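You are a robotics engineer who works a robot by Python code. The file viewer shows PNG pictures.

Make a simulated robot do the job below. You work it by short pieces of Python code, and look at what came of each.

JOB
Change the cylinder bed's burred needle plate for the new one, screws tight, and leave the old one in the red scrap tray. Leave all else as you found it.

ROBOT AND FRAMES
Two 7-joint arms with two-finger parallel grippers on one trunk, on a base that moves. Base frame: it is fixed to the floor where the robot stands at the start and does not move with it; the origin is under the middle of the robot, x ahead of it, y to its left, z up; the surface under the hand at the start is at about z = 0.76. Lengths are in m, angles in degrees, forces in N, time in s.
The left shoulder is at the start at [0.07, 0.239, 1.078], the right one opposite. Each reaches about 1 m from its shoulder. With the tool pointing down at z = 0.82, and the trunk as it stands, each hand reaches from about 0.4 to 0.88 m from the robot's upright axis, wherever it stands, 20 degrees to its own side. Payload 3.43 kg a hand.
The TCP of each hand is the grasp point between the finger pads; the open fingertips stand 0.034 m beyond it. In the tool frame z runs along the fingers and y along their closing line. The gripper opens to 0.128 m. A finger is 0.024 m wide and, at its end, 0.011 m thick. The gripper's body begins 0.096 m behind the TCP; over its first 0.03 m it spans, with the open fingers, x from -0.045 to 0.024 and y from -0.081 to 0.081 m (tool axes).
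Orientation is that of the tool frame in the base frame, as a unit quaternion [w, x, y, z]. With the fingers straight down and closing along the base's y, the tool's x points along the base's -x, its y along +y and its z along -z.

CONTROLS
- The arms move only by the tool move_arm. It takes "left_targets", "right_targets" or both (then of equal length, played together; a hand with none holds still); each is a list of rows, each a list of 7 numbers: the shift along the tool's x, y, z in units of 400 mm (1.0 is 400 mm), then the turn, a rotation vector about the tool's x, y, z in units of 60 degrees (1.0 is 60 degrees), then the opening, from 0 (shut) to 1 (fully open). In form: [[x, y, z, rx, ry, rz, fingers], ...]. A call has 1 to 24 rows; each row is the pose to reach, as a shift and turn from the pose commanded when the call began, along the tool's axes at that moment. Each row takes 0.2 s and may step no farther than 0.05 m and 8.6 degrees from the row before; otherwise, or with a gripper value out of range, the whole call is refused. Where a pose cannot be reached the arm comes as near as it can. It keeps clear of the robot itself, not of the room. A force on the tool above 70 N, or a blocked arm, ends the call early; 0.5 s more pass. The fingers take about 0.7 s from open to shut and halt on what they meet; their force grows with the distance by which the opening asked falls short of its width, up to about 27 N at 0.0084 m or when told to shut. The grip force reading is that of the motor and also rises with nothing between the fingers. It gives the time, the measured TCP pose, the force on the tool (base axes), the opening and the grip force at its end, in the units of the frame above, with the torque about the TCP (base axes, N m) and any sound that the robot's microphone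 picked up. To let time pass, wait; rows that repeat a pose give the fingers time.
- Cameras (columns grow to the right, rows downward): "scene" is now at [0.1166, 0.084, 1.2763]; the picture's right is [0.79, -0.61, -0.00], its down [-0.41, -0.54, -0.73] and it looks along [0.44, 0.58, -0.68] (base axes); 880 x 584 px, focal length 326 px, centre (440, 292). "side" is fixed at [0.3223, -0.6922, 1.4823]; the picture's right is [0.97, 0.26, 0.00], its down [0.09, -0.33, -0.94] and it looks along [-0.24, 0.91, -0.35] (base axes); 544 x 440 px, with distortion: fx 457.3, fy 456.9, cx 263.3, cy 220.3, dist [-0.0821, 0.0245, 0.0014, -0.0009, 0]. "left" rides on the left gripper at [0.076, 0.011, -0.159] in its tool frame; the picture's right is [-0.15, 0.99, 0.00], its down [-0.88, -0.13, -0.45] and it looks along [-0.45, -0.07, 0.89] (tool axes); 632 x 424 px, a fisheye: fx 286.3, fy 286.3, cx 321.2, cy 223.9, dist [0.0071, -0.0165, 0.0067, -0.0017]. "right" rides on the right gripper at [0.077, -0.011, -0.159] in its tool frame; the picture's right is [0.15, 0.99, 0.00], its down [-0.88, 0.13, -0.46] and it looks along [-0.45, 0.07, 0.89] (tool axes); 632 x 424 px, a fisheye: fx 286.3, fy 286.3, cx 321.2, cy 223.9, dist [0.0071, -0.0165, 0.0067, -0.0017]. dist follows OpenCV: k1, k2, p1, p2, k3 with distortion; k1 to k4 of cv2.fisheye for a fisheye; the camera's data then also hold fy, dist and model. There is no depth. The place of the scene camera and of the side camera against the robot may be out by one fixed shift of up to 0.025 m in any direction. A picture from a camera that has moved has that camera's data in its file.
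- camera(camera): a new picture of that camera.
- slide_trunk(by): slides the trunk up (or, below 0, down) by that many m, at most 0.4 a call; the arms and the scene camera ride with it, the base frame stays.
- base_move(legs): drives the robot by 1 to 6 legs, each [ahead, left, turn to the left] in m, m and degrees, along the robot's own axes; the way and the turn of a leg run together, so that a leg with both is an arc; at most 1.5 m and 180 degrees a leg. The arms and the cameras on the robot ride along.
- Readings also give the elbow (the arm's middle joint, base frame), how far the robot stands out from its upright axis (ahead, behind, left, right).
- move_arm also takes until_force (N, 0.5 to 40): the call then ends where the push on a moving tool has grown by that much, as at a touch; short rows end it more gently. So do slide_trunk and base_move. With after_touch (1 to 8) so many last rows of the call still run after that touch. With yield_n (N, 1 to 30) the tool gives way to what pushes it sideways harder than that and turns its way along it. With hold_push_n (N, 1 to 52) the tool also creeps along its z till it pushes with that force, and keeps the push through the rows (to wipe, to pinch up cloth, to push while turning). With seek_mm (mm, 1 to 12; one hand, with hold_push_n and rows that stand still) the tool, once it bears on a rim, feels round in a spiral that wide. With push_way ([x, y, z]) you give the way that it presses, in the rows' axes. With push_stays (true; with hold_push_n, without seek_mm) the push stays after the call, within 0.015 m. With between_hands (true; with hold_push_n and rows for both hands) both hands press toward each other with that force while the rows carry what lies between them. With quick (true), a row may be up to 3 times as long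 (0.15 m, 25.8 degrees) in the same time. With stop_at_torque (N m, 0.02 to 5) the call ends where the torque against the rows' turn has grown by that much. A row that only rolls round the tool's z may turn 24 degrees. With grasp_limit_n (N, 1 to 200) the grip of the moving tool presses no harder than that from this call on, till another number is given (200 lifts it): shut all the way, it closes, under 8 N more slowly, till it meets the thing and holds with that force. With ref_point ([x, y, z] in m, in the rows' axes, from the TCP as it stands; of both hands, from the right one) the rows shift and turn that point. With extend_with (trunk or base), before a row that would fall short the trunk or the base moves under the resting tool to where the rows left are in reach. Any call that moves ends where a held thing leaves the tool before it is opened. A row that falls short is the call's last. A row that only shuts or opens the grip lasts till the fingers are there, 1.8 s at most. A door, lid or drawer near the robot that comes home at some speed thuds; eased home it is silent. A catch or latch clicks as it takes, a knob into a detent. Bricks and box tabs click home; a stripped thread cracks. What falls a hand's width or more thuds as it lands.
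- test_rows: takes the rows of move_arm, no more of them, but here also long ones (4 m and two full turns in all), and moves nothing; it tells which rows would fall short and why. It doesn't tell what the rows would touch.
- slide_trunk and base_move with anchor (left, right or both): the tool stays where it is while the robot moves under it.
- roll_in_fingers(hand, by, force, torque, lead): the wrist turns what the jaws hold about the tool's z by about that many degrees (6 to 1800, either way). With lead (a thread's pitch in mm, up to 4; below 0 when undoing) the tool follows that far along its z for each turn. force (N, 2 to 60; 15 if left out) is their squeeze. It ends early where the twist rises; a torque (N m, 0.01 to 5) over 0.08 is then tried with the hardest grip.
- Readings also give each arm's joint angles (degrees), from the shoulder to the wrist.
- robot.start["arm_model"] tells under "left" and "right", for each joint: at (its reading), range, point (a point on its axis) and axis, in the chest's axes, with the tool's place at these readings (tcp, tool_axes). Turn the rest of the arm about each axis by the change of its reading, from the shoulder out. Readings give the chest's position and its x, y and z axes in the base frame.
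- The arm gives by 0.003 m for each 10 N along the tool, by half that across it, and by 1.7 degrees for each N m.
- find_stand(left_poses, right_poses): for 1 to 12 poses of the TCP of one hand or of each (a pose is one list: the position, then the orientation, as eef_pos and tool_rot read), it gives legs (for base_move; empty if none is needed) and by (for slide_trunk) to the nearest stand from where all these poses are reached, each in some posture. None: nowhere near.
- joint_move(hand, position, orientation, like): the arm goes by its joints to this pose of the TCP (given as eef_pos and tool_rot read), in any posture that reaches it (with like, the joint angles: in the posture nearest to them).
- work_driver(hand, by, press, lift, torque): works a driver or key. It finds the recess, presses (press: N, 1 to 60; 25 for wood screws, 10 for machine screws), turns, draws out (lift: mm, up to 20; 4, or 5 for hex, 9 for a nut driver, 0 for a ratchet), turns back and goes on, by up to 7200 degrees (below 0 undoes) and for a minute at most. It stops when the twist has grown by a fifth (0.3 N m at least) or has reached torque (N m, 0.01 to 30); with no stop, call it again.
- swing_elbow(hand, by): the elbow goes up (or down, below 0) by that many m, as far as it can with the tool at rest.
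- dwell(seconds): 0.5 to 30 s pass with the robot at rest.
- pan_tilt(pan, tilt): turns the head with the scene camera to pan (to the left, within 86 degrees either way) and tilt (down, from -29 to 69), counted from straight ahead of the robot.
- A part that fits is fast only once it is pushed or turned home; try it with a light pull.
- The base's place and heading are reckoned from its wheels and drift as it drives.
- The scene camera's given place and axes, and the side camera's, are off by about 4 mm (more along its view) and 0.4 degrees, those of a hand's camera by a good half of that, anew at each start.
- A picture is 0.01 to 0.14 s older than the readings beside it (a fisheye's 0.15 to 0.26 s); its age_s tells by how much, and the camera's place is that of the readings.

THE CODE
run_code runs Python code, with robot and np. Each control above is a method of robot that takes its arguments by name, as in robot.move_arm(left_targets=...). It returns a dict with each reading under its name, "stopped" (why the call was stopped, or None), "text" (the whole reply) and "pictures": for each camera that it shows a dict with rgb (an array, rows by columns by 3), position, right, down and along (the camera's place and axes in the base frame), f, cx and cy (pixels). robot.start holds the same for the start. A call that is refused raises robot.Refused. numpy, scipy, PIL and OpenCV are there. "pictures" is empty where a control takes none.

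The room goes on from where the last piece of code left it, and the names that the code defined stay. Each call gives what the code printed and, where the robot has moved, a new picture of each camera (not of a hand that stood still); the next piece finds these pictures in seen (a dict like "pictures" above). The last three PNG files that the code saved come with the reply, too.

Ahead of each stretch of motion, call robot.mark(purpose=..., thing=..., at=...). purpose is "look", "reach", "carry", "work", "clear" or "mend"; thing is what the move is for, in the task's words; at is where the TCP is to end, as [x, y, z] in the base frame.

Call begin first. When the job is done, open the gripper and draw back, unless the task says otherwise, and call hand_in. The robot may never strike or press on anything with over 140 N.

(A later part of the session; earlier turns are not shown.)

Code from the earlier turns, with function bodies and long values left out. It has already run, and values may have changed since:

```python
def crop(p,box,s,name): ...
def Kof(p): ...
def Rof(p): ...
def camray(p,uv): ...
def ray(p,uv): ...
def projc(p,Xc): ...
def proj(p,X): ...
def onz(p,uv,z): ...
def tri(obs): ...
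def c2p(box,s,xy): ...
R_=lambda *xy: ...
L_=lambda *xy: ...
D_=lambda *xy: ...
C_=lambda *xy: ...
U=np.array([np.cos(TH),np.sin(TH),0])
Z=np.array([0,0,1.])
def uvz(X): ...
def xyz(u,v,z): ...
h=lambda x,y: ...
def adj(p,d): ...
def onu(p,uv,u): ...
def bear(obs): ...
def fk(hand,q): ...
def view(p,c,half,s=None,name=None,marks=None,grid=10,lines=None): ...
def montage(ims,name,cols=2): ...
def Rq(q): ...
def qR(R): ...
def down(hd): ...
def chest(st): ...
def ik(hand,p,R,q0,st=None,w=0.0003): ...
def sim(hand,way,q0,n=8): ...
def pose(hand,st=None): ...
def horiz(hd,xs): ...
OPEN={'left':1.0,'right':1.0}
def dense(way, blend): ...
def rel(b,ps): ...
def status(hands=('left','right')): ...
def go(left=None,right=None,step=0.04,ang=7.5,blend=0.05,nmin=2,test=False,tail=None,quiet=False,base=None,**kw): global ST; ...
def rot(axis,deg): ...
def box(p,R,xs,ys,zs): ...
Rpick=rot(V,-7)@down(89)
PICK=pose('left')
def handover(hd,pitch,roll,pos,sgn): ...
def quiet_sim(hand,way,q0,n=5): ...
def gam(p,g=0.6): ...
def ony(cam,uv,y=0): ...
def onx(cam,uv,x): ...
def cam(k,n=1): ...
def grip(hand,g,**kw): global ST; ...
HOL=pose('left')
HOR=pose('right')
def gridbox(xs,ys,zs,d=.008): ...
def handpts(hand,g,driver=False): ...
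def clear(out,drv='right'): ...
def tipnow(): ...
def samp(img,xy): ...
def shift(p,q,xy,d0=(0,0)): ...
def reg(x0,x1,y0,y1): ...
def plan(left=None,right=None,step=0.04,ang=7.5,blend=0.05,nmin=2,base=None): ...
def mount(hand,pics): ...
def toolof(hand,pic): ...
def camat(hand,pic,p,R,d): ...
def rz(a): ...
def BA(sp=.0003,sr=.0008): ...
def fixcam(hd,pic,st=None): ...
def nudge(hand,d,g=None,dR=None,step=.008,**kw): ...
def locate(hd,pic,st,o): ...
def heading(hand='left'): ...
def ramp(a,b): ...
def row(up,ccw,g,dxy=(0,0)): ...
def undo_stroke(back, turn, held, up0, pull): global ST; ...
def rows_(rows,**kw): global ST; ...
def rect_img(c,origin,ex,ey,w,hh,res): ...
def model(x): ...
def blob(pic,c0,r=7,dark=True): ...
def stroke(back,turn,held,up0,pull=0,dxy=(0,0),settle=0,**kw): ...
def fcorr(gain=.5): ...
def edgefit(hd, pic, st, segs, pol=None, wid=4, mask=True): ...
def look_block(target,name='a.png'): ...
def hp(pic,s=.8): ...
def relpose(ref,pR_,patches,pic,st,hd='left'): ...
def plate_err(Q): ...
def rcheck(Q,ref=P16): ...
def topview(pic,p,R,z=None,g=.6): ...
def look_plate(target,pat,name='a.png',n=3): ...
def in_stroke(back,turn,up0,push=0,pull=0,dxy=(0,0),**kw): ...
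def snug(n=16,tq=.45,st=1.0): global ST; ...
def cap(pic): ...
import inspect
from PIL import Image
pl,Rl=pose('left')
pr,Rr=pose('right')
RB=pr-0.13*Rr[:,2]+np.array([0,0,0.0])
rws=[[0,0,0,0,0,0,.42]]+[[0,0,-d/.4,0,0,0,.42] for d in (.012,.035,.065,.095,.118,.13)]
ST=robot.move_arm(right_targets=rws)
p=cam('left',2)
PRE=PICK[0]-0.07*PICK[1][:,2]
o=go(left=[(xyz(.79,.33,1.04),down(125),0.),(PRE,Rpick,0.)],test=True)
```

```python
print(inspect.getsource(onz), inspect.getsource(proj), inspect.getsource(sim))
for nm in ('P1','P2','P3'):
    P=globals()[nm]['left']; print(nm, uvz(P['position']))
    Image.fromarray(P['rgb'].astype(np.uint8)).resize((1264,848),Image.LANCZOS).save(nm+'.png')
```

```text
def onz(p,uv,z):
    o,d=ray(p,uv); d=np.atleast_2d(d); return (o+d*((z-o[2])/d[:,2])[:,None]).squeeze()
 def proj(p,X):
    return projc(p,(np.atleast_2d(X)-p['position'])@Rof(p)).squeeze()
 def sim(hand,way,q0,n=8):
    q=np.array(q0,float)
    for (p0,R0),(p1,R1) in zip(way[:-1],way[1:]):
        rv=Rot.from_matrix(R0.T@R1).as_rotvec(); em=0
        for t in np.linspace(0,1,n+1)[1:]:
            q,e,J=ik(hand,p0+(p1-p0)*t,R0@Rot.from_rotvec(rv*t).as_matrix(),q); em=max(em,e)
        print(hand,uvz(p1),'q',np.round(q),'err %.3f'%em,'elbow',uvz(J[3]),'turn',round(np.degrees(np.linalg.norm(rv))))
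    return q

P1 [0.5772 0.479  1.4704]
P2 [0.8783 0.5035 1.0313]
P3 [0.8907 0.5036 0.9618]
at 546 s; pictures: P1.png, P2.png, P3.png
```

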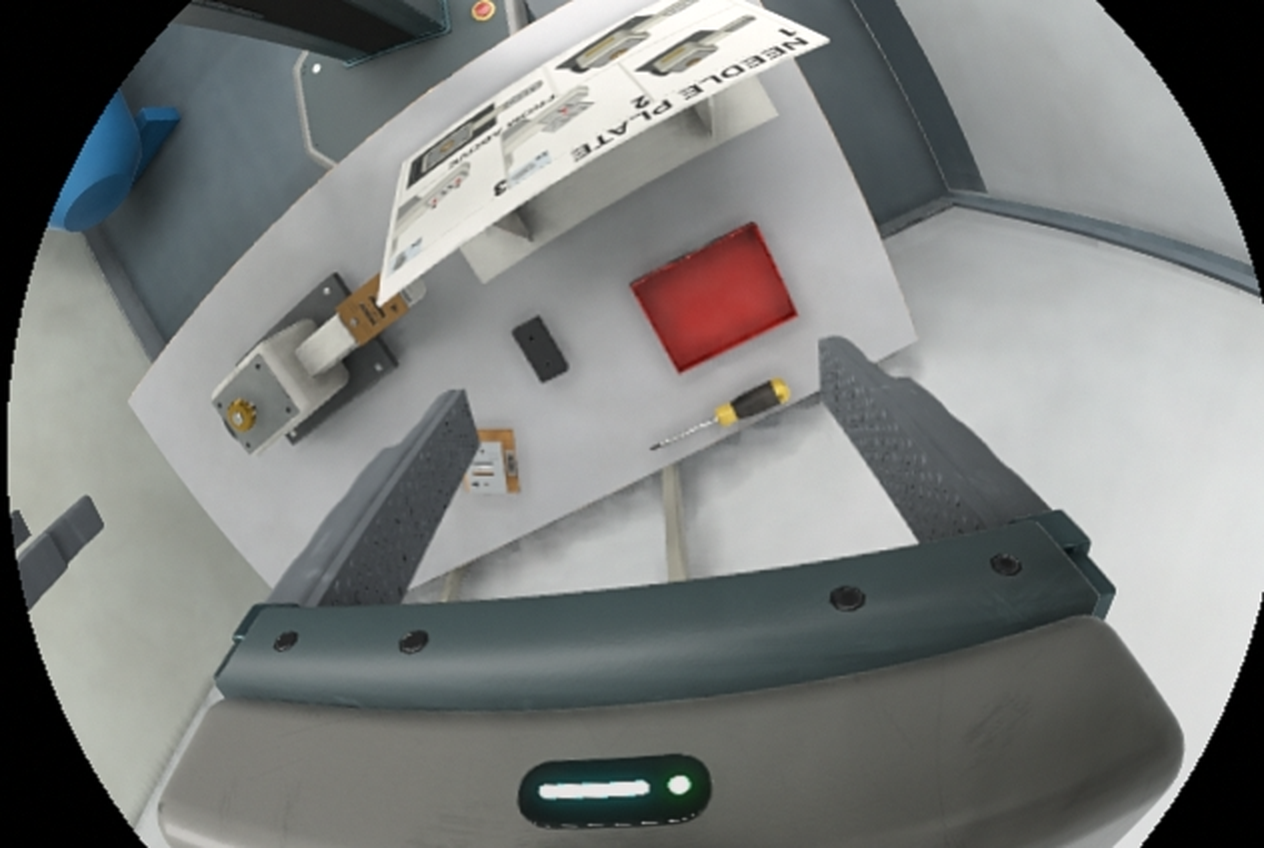

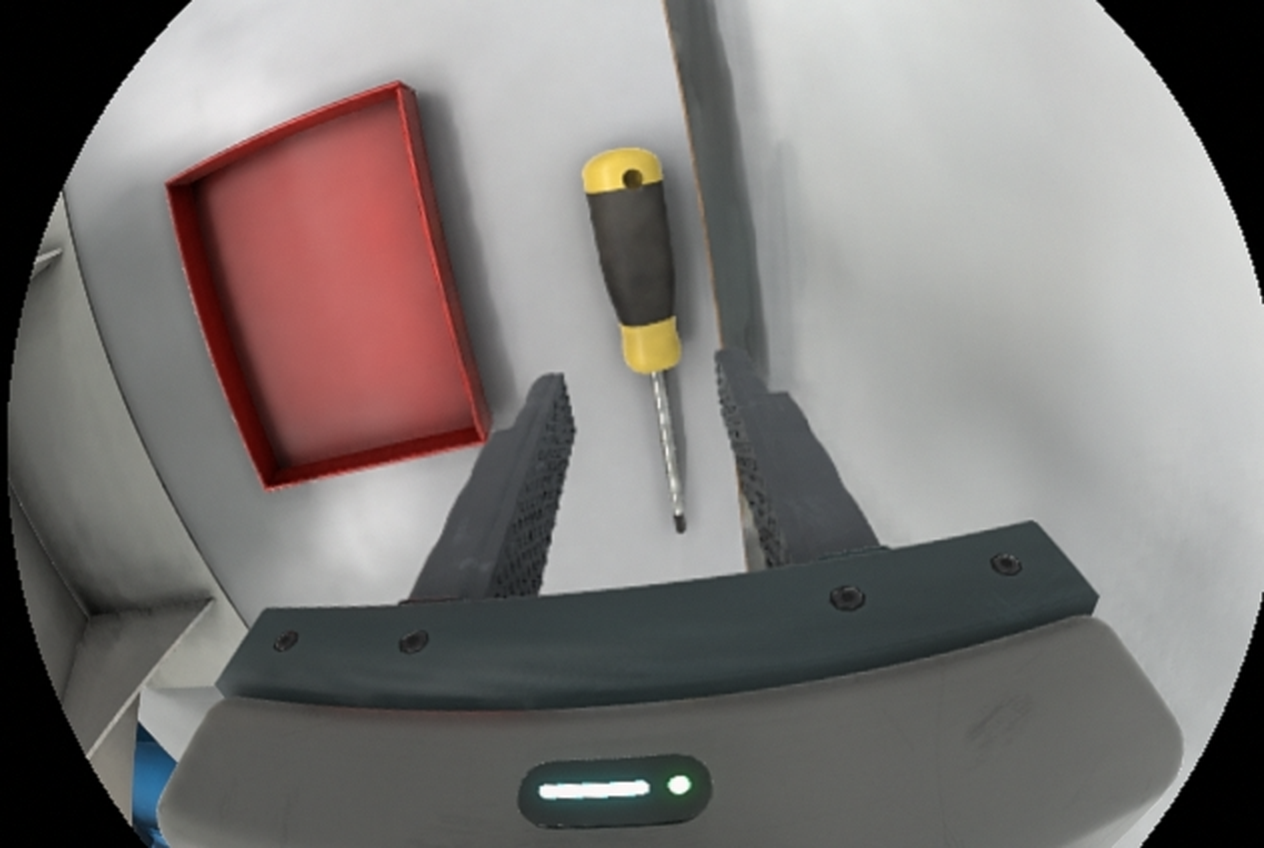

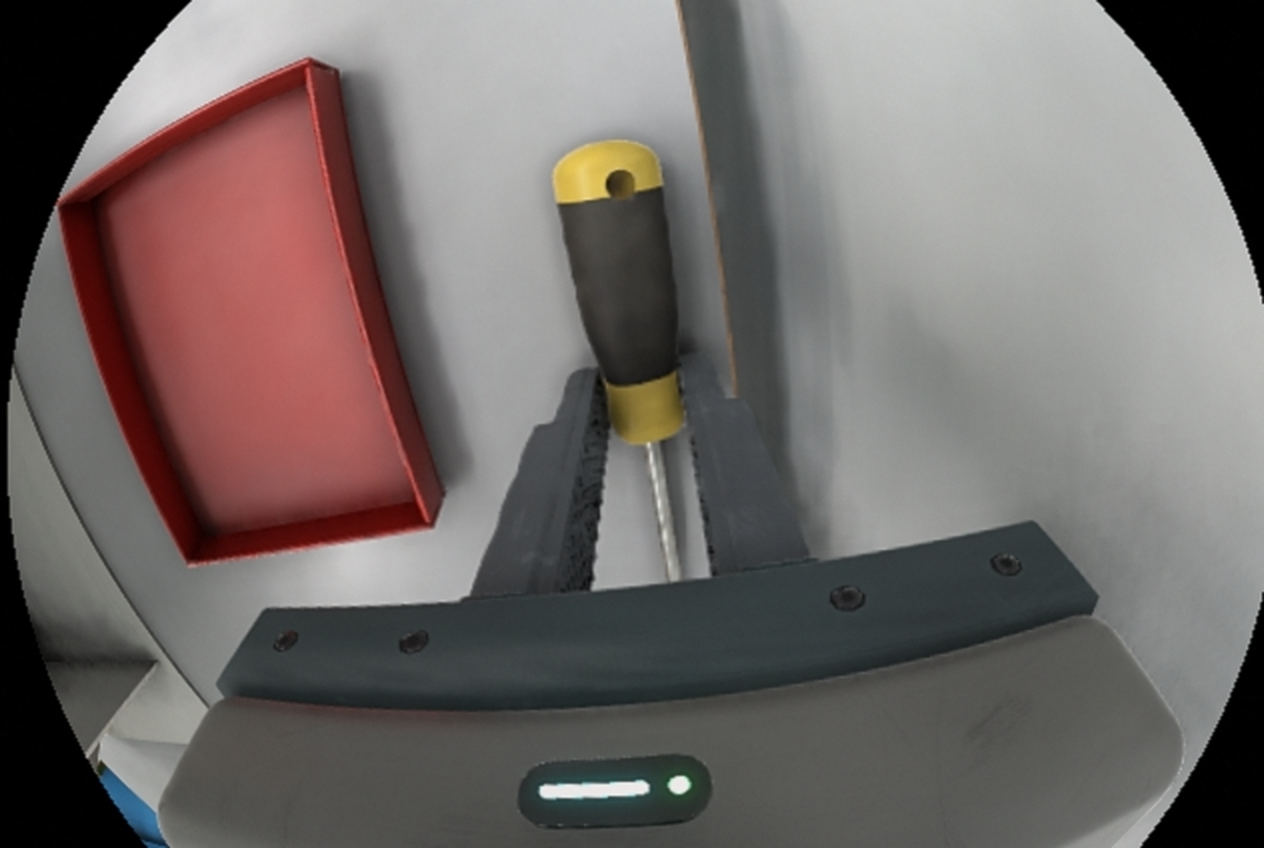

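```python
PL=PICK[0]-0.005*U
PRE=PL-0.08*Rpick[:,2]; NEAR=PL+0.013*Z
way=[(xyz(.765,.33,1.04),down(125),0.),(PRE,Rpick,0.),(NEAR,Rpick,0.)]
o=go(left=way,test=True); clear(o,drv=None)
q=sim('left',[pose('left')]+[w[:2] for w in way],ST['left_joints'] if 'left_joints' in ST else [96.1, 54.6, -100.4, 103.1, 135.2, -60.4, 96.0])
for p,R,g in o['left'][::2]:
    print(uvz(p),'tip',uvz(p+R@np.array([-.115,0,.036])),'butt',uvz(p+R@np.array([.09,0,.022])))
```

```text
23 rows; every row is in reach
{'left-card': (0.138, 4), 'left-machine': (0.216, 0), 'left-sign': (0.052, 5), 'hands': (0.132, 0)} hands [0.132 0.137 0.144 0.153 0.163 0.165 0.168 0.172 0.179 0.187 0.197 0.207 0.216 0.224 0.24  0.265 0.294 0.317 0.343 0.367 0.388 0.4   0.406]
left [0.765 0.33  1.04 ] q [  98.   61. -104.  104.   92.  -82.    9.] err 0.000 elbow [0.5872 0.6142 1.3213] turn 104
left [0.8822 0.4277 0.881 ] q [  83.   58. -108.   76.   87.  -60.  -49.] err 0.000 elbow [0.5961 0.5988 1.2529] turn 37
left [0.8919 0.4277 0.8146] q [  76.   53. -108.   67.   88.  -54.  -53.] err 0.000 elbow [0.6068 0.5711 1.2166] turn 0
[0.6728 0.1379 1.1167] tip [0.7294 0.1601 1.0127] butt [0.6076 0.0913 1.1631]
[0.6854 0.1643 1.1062] tip [0.7576 0.1747 1.0102] butt [0.6069 0.132  1.1432]
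[0.6987 0.1919 1.0952] tip [0.783  0.1867 1.0092] butt [0.611  0.1773 1.1212]
[0.7119 0.2195 1.0841] tip [0.8034 0.1964 1.0091] butt [0.6206 0.2243 1.0987]
[0.7252 0.2471 1.0731] tip [0.8183 0.205  1.0092] butt [0.6359 0.2716 1.0764]
[0.7384 0.2747 1.0621] tip [0.8276 0.2136 1.0089] butt [0.6568 0.318  1.0552]
[0.7522 0.3025 1.0503] tip [0.8321 0.2236 1.0065] butt [0.6834 0.3626 1.0348]
[0.7721 0.3325 1.029 ] tip [0.8367 0.2378 0.992 ] butt [0.7207 0.4066 1.0078]
[0.8093 0.3669 0.9799] tip [0.8529 0.2602 0.9449] butt [0.7775 0.4509 0.9571]
[0.8505 0.4013 0.924 ] tip [0.8712 0.2879 0.8888] butt [0.8388 0.4904 0.9015]
[0.8846 0.427  0.8604] tip [0.8874 0.312  0.8245] butt [0.8884 0.517  0.8388]
[0.8919 0.4277 0.8146] tip [0.8943 0.3127 0.7786] butt [0.8962 0.5177 0.793 ]
at 546 s; pictures: scene, side
```

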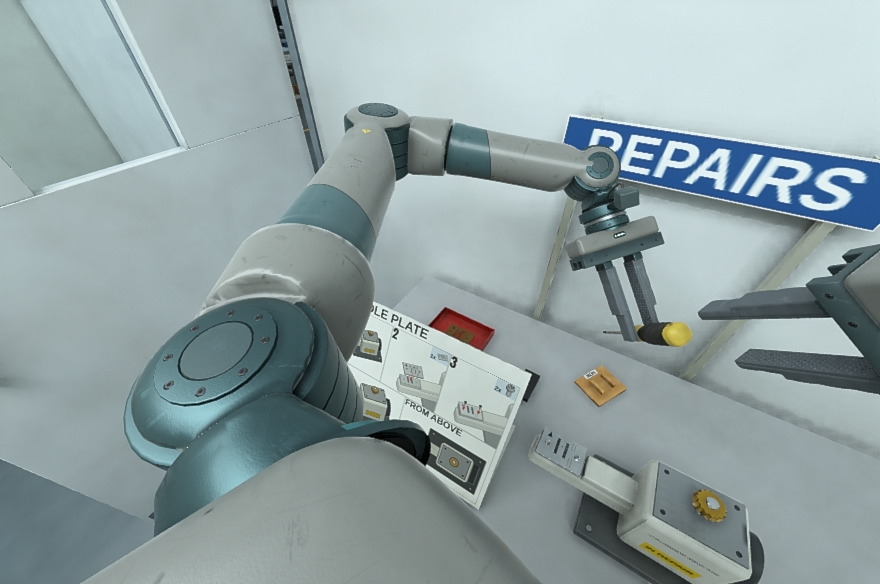

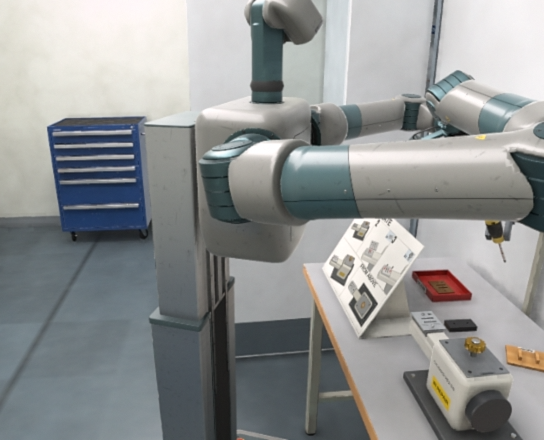

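```python
robot.mark(purpose='carry',thing='screwdriver',at=list(map(float,PL)))
go(left=way)
pl,Rl=pose('left')
if not ST['stopped'] and np.linalg.norm(pl-NEAR)<.006 and ST['left_width']>.025 and ST['left_elbow'][2]>1.15:
    h0=pl[2]-PL[2]
    ds=np.arange(.003,h0+.0055,.002)
    rows_([list(Rl.T@np.array([0,0,-d])/.4)+[0,0,0,0.] for d in ds],until_force=2.5)
    status(['left'])
p=cam('left',2); Image.fromarray(p['rgb']).resize((1264,848),Image.LANCZOS).save('n_left.png')
```

```text
left uvz [0.8954 0.4296 0.8158] z [ 0.1295  0.0006 -0.9916] xhead 88.9 w 0.0271 gf 26.7 F [-0.  -0.1 -0.1] T [-0.03, -0.01, 0.01] 
   q [75.9, 53.8, -107.0, 68.2, 87.2, -54.6, -52.1] elbow [0.6042 0.5761 1.2187]
t 551.4 stopped None chest [0.025, 0.1896, 1.2947]
>> left joints allow a turn about the tool's z of: [120.0, -220.0]
tcp [0.8953 0.4267 0.8013] hd 89 w 0.0271 gf 26.7 F [-0.   0.2 -0.4] T [0.03, 0.04, -0.01] elb z 1.2082 stopped in row 9 (left hand): the force on the tool changed by as much as was asked; the commanded pose now lies on the row's line, as far along as the tool got t 554.0 ["stopped in row 9 (left hand): the force on the tool changed by as much as was asked; the commanded pose now lies on the row's line, as far along as the tool got"]
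left uvz [0.8953 0.4267 0.8013] z [ 0.1267  0.001  -0.9919] xhead 88.8 w 0.0271 gf 26.7 F [-0.   0.2 -0.4] T [0.03, 0.04, -0.01] 
   q [74.1, 52.8, -106.5, 66.6, 87.2, -53.5, -52.6] elbow [0.6051 0.5702 1.2082]
t 554.0 stopped stopped in row 9 (left hand): the force on the tool changed by as much as was asked; the commanded pose now lies on the row's line, as far along as the tool got chest [0.0251, 0.1897, 1.2946]
>> left joints allow a turn about the tool's z of: [110.0, -220.0]
>> stopped in row 9 (left hand): the force on the tool changed by as much as was asked; the commanded pose now lies on the row's line, as far along as the tool got
at 554 s; pictures: scene, left, side, n_left.png
```

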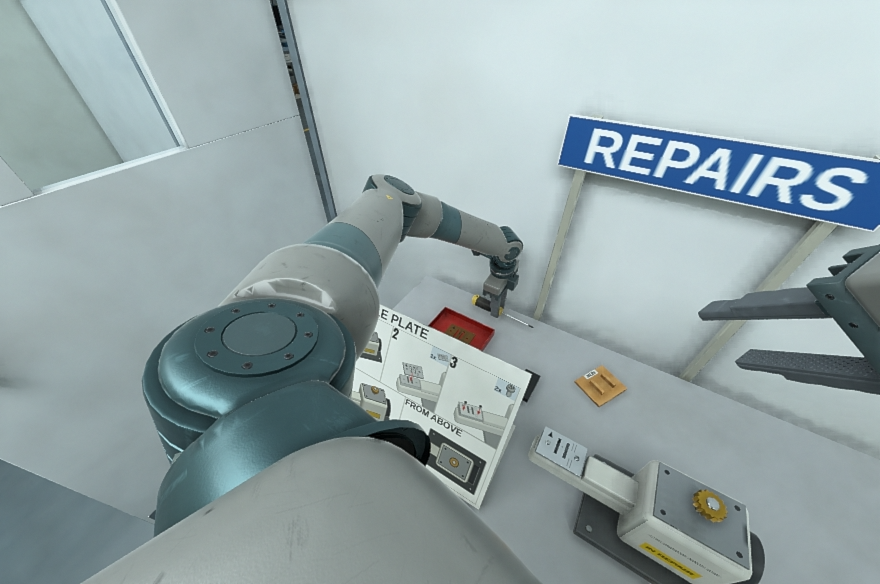

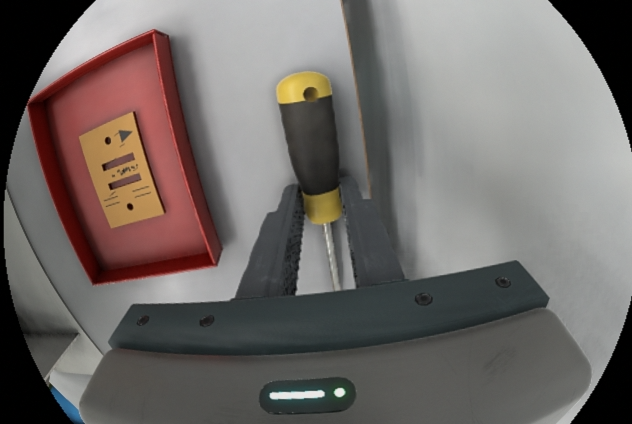

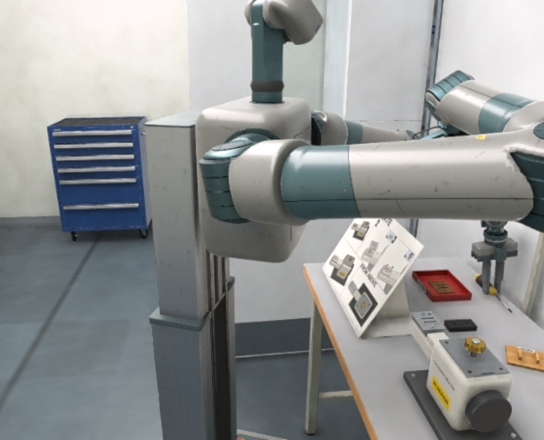

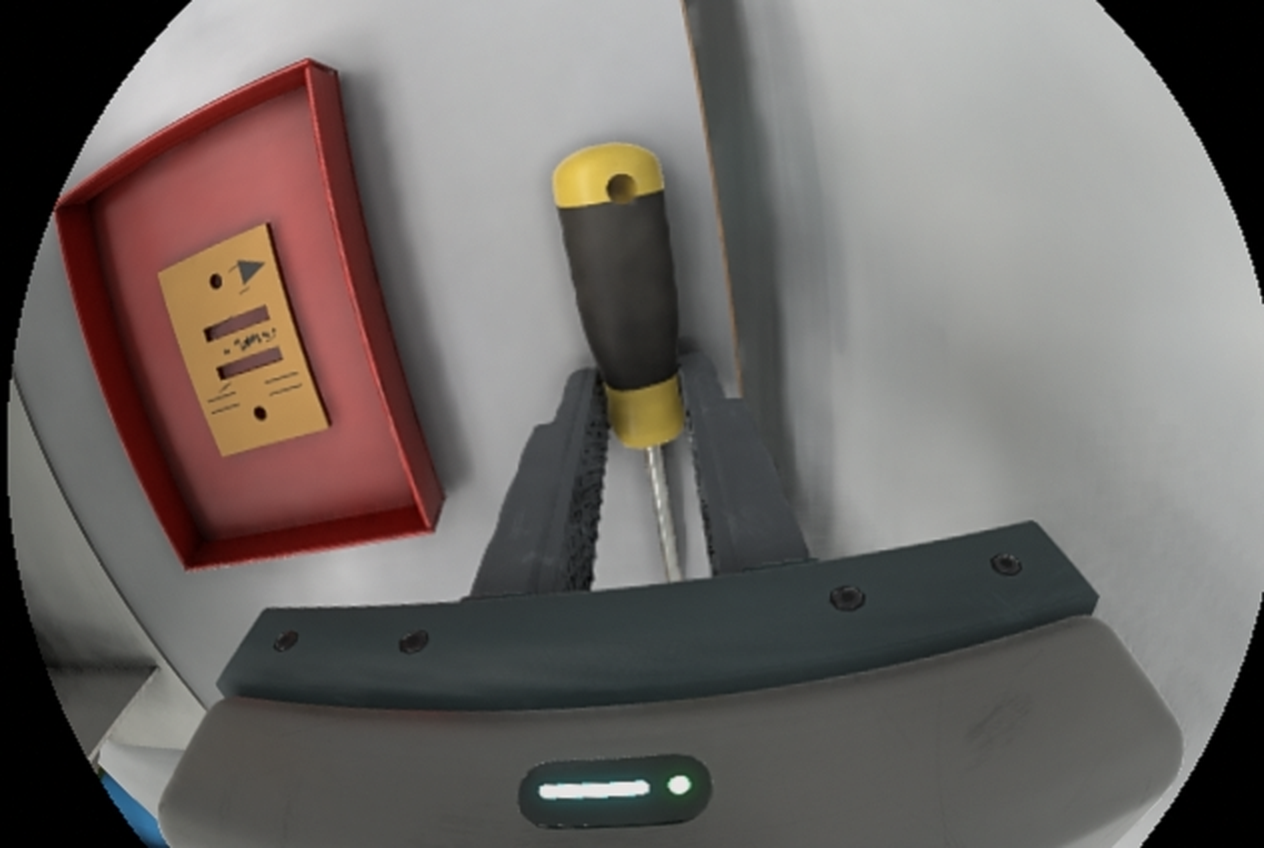

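```python
END=xyz(.76,.42,1.08)
robot.mark(purpose='clear',thing='screwdriver',at=list(map(float,END)))
rows_([row(0,0,.25),row(0,0,.34)])
a=cam('left',1); b=cam('left',1)
view(b,(320,170),130,name='n_left.png')
pl,Rl=pose('left')
way=[(pl-0.07*Rl[:,2],Rl,.34),(END,Rl,.8)]
o=go(left=way,test=True); clear(o,drv=None)
```

```text
tcp [0.8955 0.4269 0.8015] hd 89 w 0.043 gf 0.0 F [-0.1  0.2 -0.1] T [-0.02, 0.01, 0.02] elb z 1.2082 None t 555.4 []
n_left.png origin 190 40 scale 3
10 rows; every row is in reach
{'left-card': (0.151, 9), 'left-machine': (0.43, 8), 'left-sign': (0.06, 0), 'hands': (0.306, 9)} hands [0.405 0.392 0.377 0.361 0.347 0.336 0.328 0.319 0.31  0.306]
at 555 s; pictures: scene, left, side, n_left.png
```

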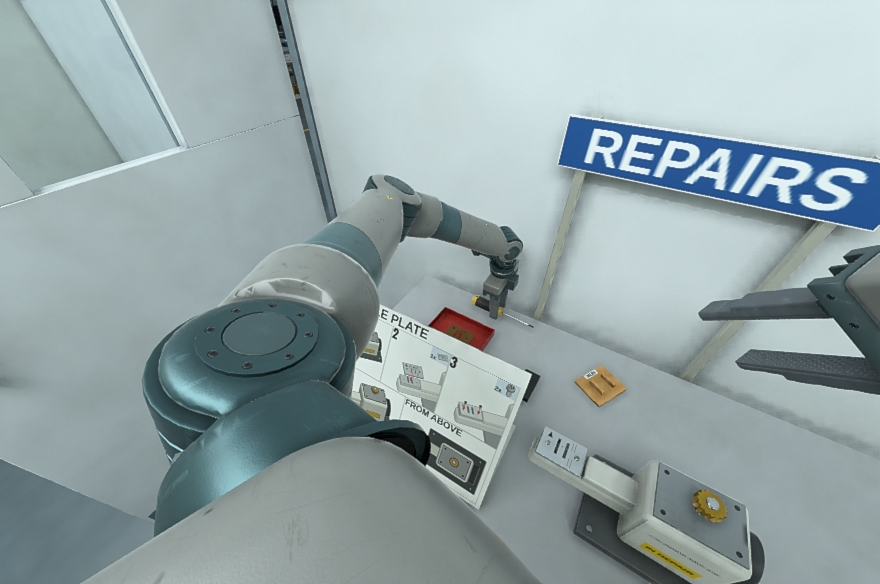

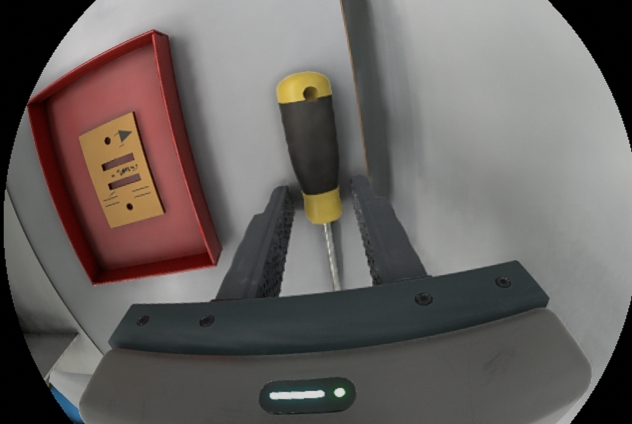

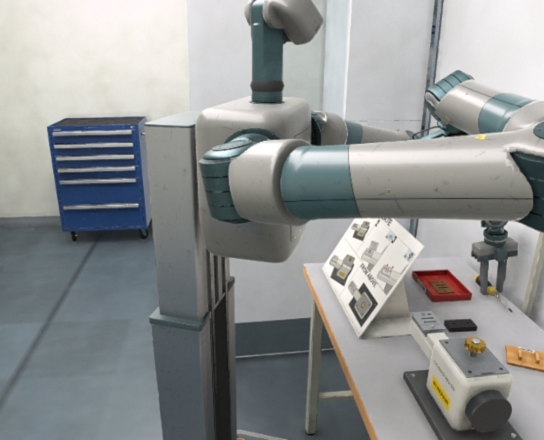

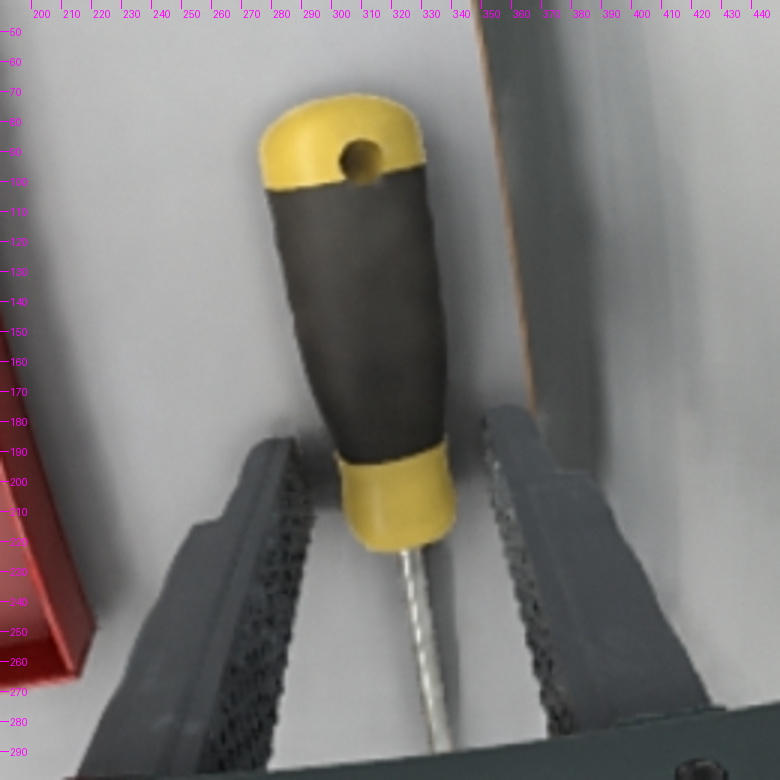

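```python
robot.mark(purpose='clear',thing='screwdriver',at=list(map(float,END)))
go(left=way)
s=cam('scene',4); view(s,(562,452),42,name='n_plate.png')
r=cam('right',3); Image.fromarray(r['rgb']).resize((1264,848),Image.LANCZOS).save('n_right.png')
a=robot.start['pictures']['side']['rgb']; b=cam('side',3)['rgb']
Image.fromarray(np.hstack([a[200:,290:],b[200:,290:]])).resize((254*2*3,240*3),Image.LANCZOS).save('n_side.png')
```

```text
left uvz [0.7585 0.4211 1.0778] z [ 0.124   0.0017 -0.9923] xhead 88.9 w 0.1022 gf 0.1 F [-0.4 -0.7  0.1] T [-0.02, -0.01, 0.0] 
   q [100.3, 74.0, -99.6, 111.7, 86.3, -85.5, -32.4] elbow [0.5199 0.6888 1.3181]
t 557.9 stopped None chest [0.0241, 0.1891, 1.2967]
>> left joints allow a turn about the tool's z of: [140.0, -200.0]
n_plate.png origin 520 410 scale 10
at 558 s; pictures: scene, left, side, n_plate.png, n_right.png, n_side.png
```

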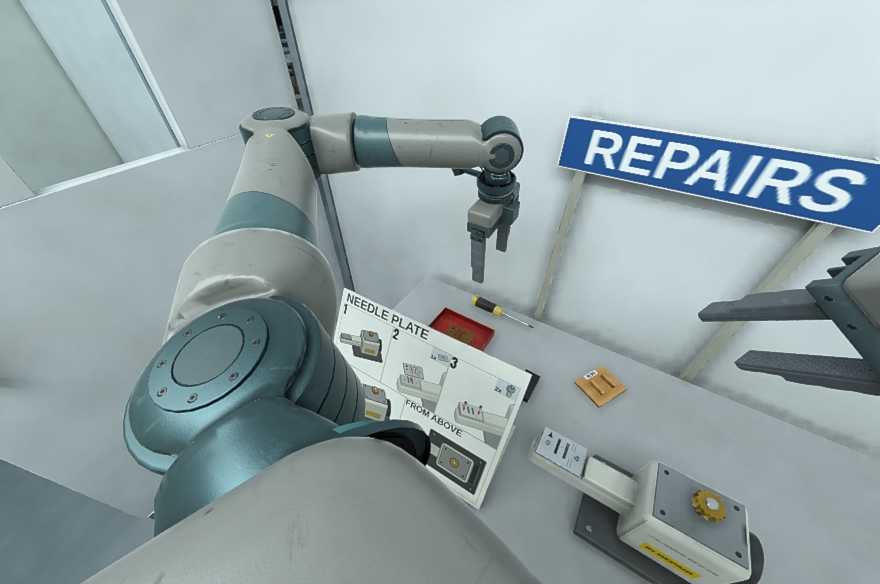

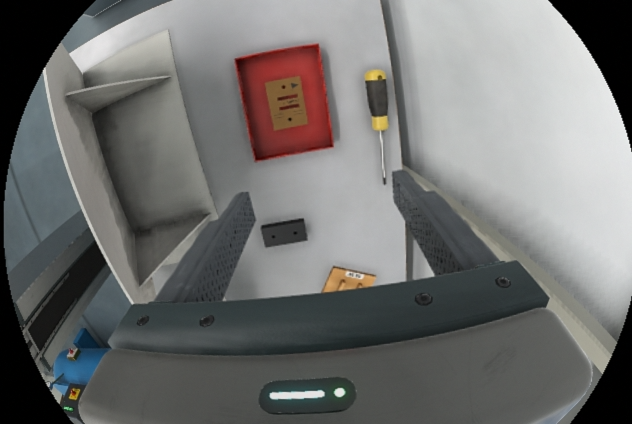

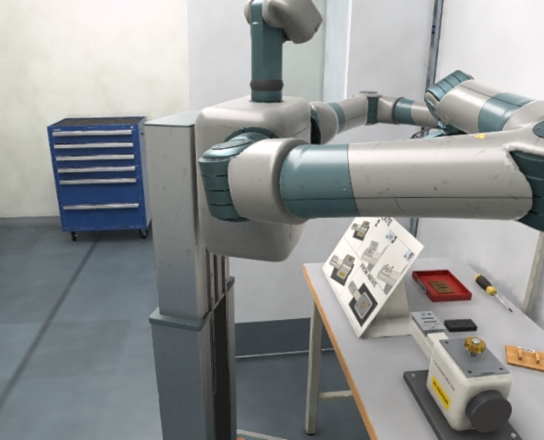

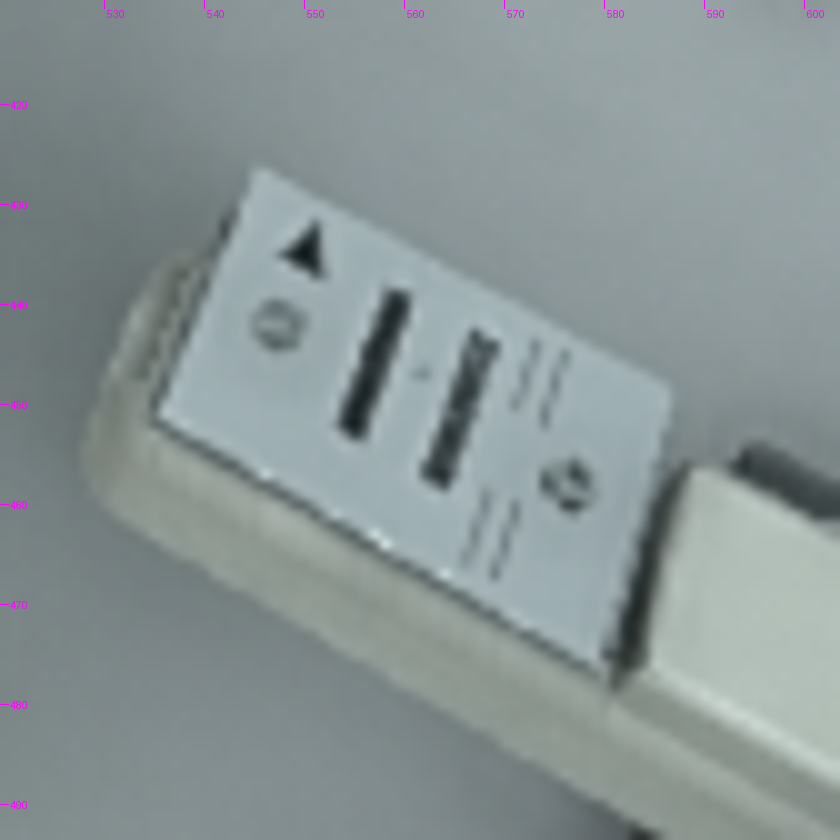

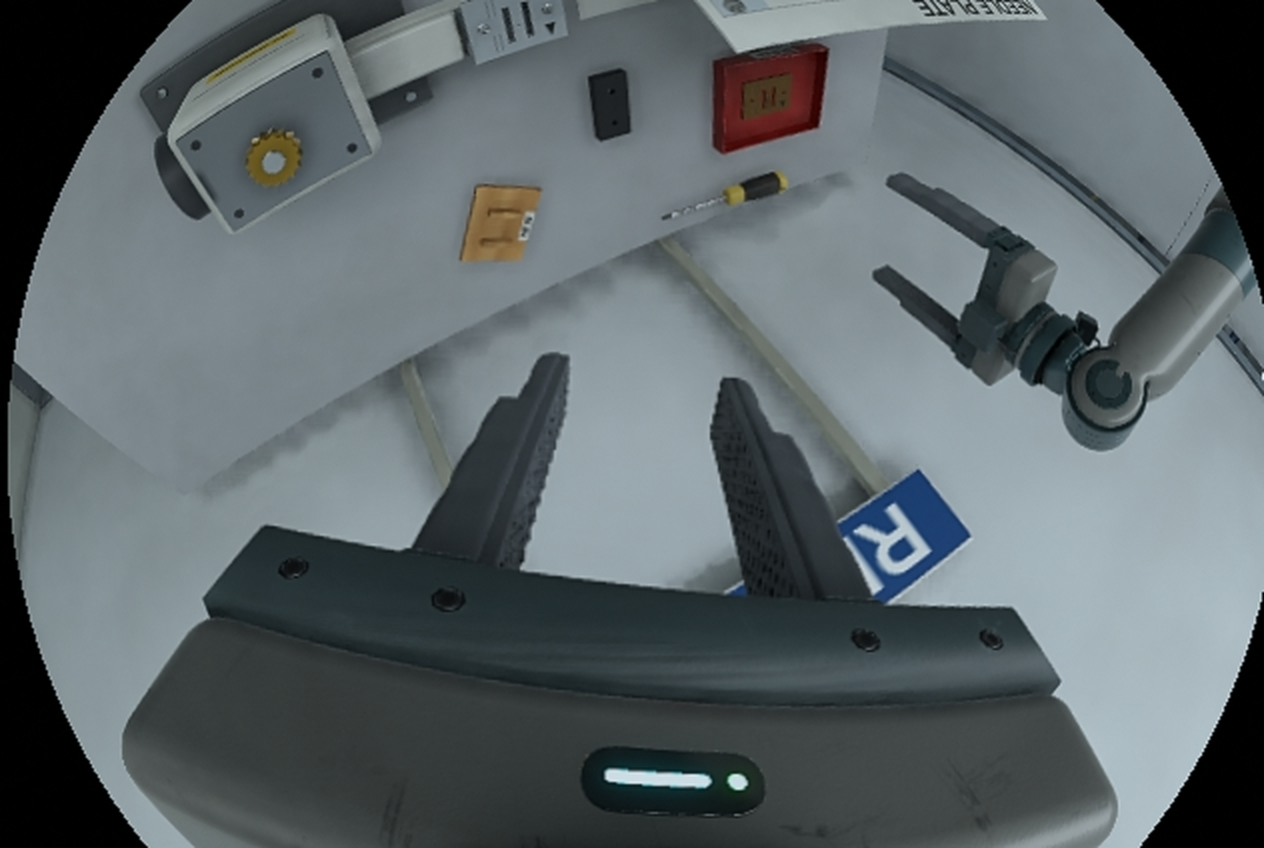

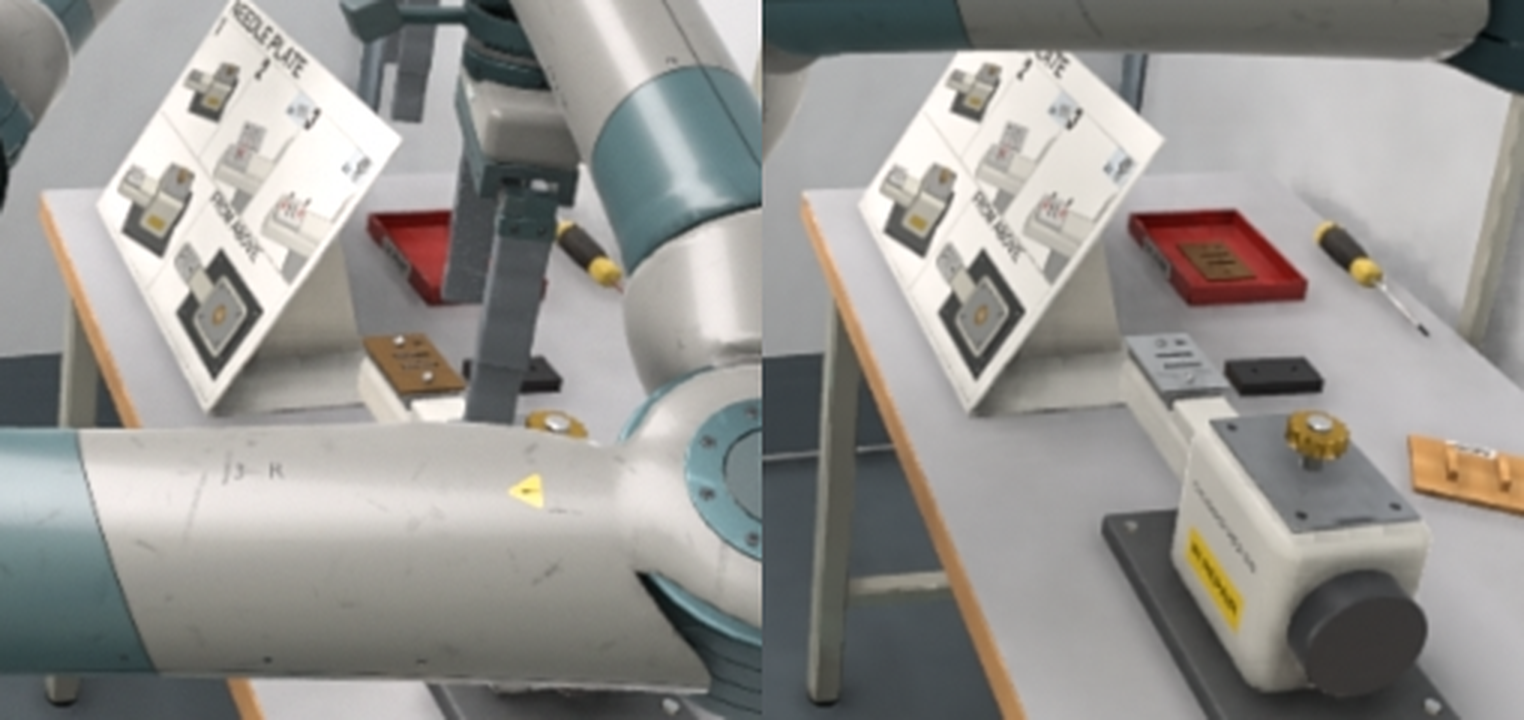

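Request:
hand_in()

```text
Handed in.
```

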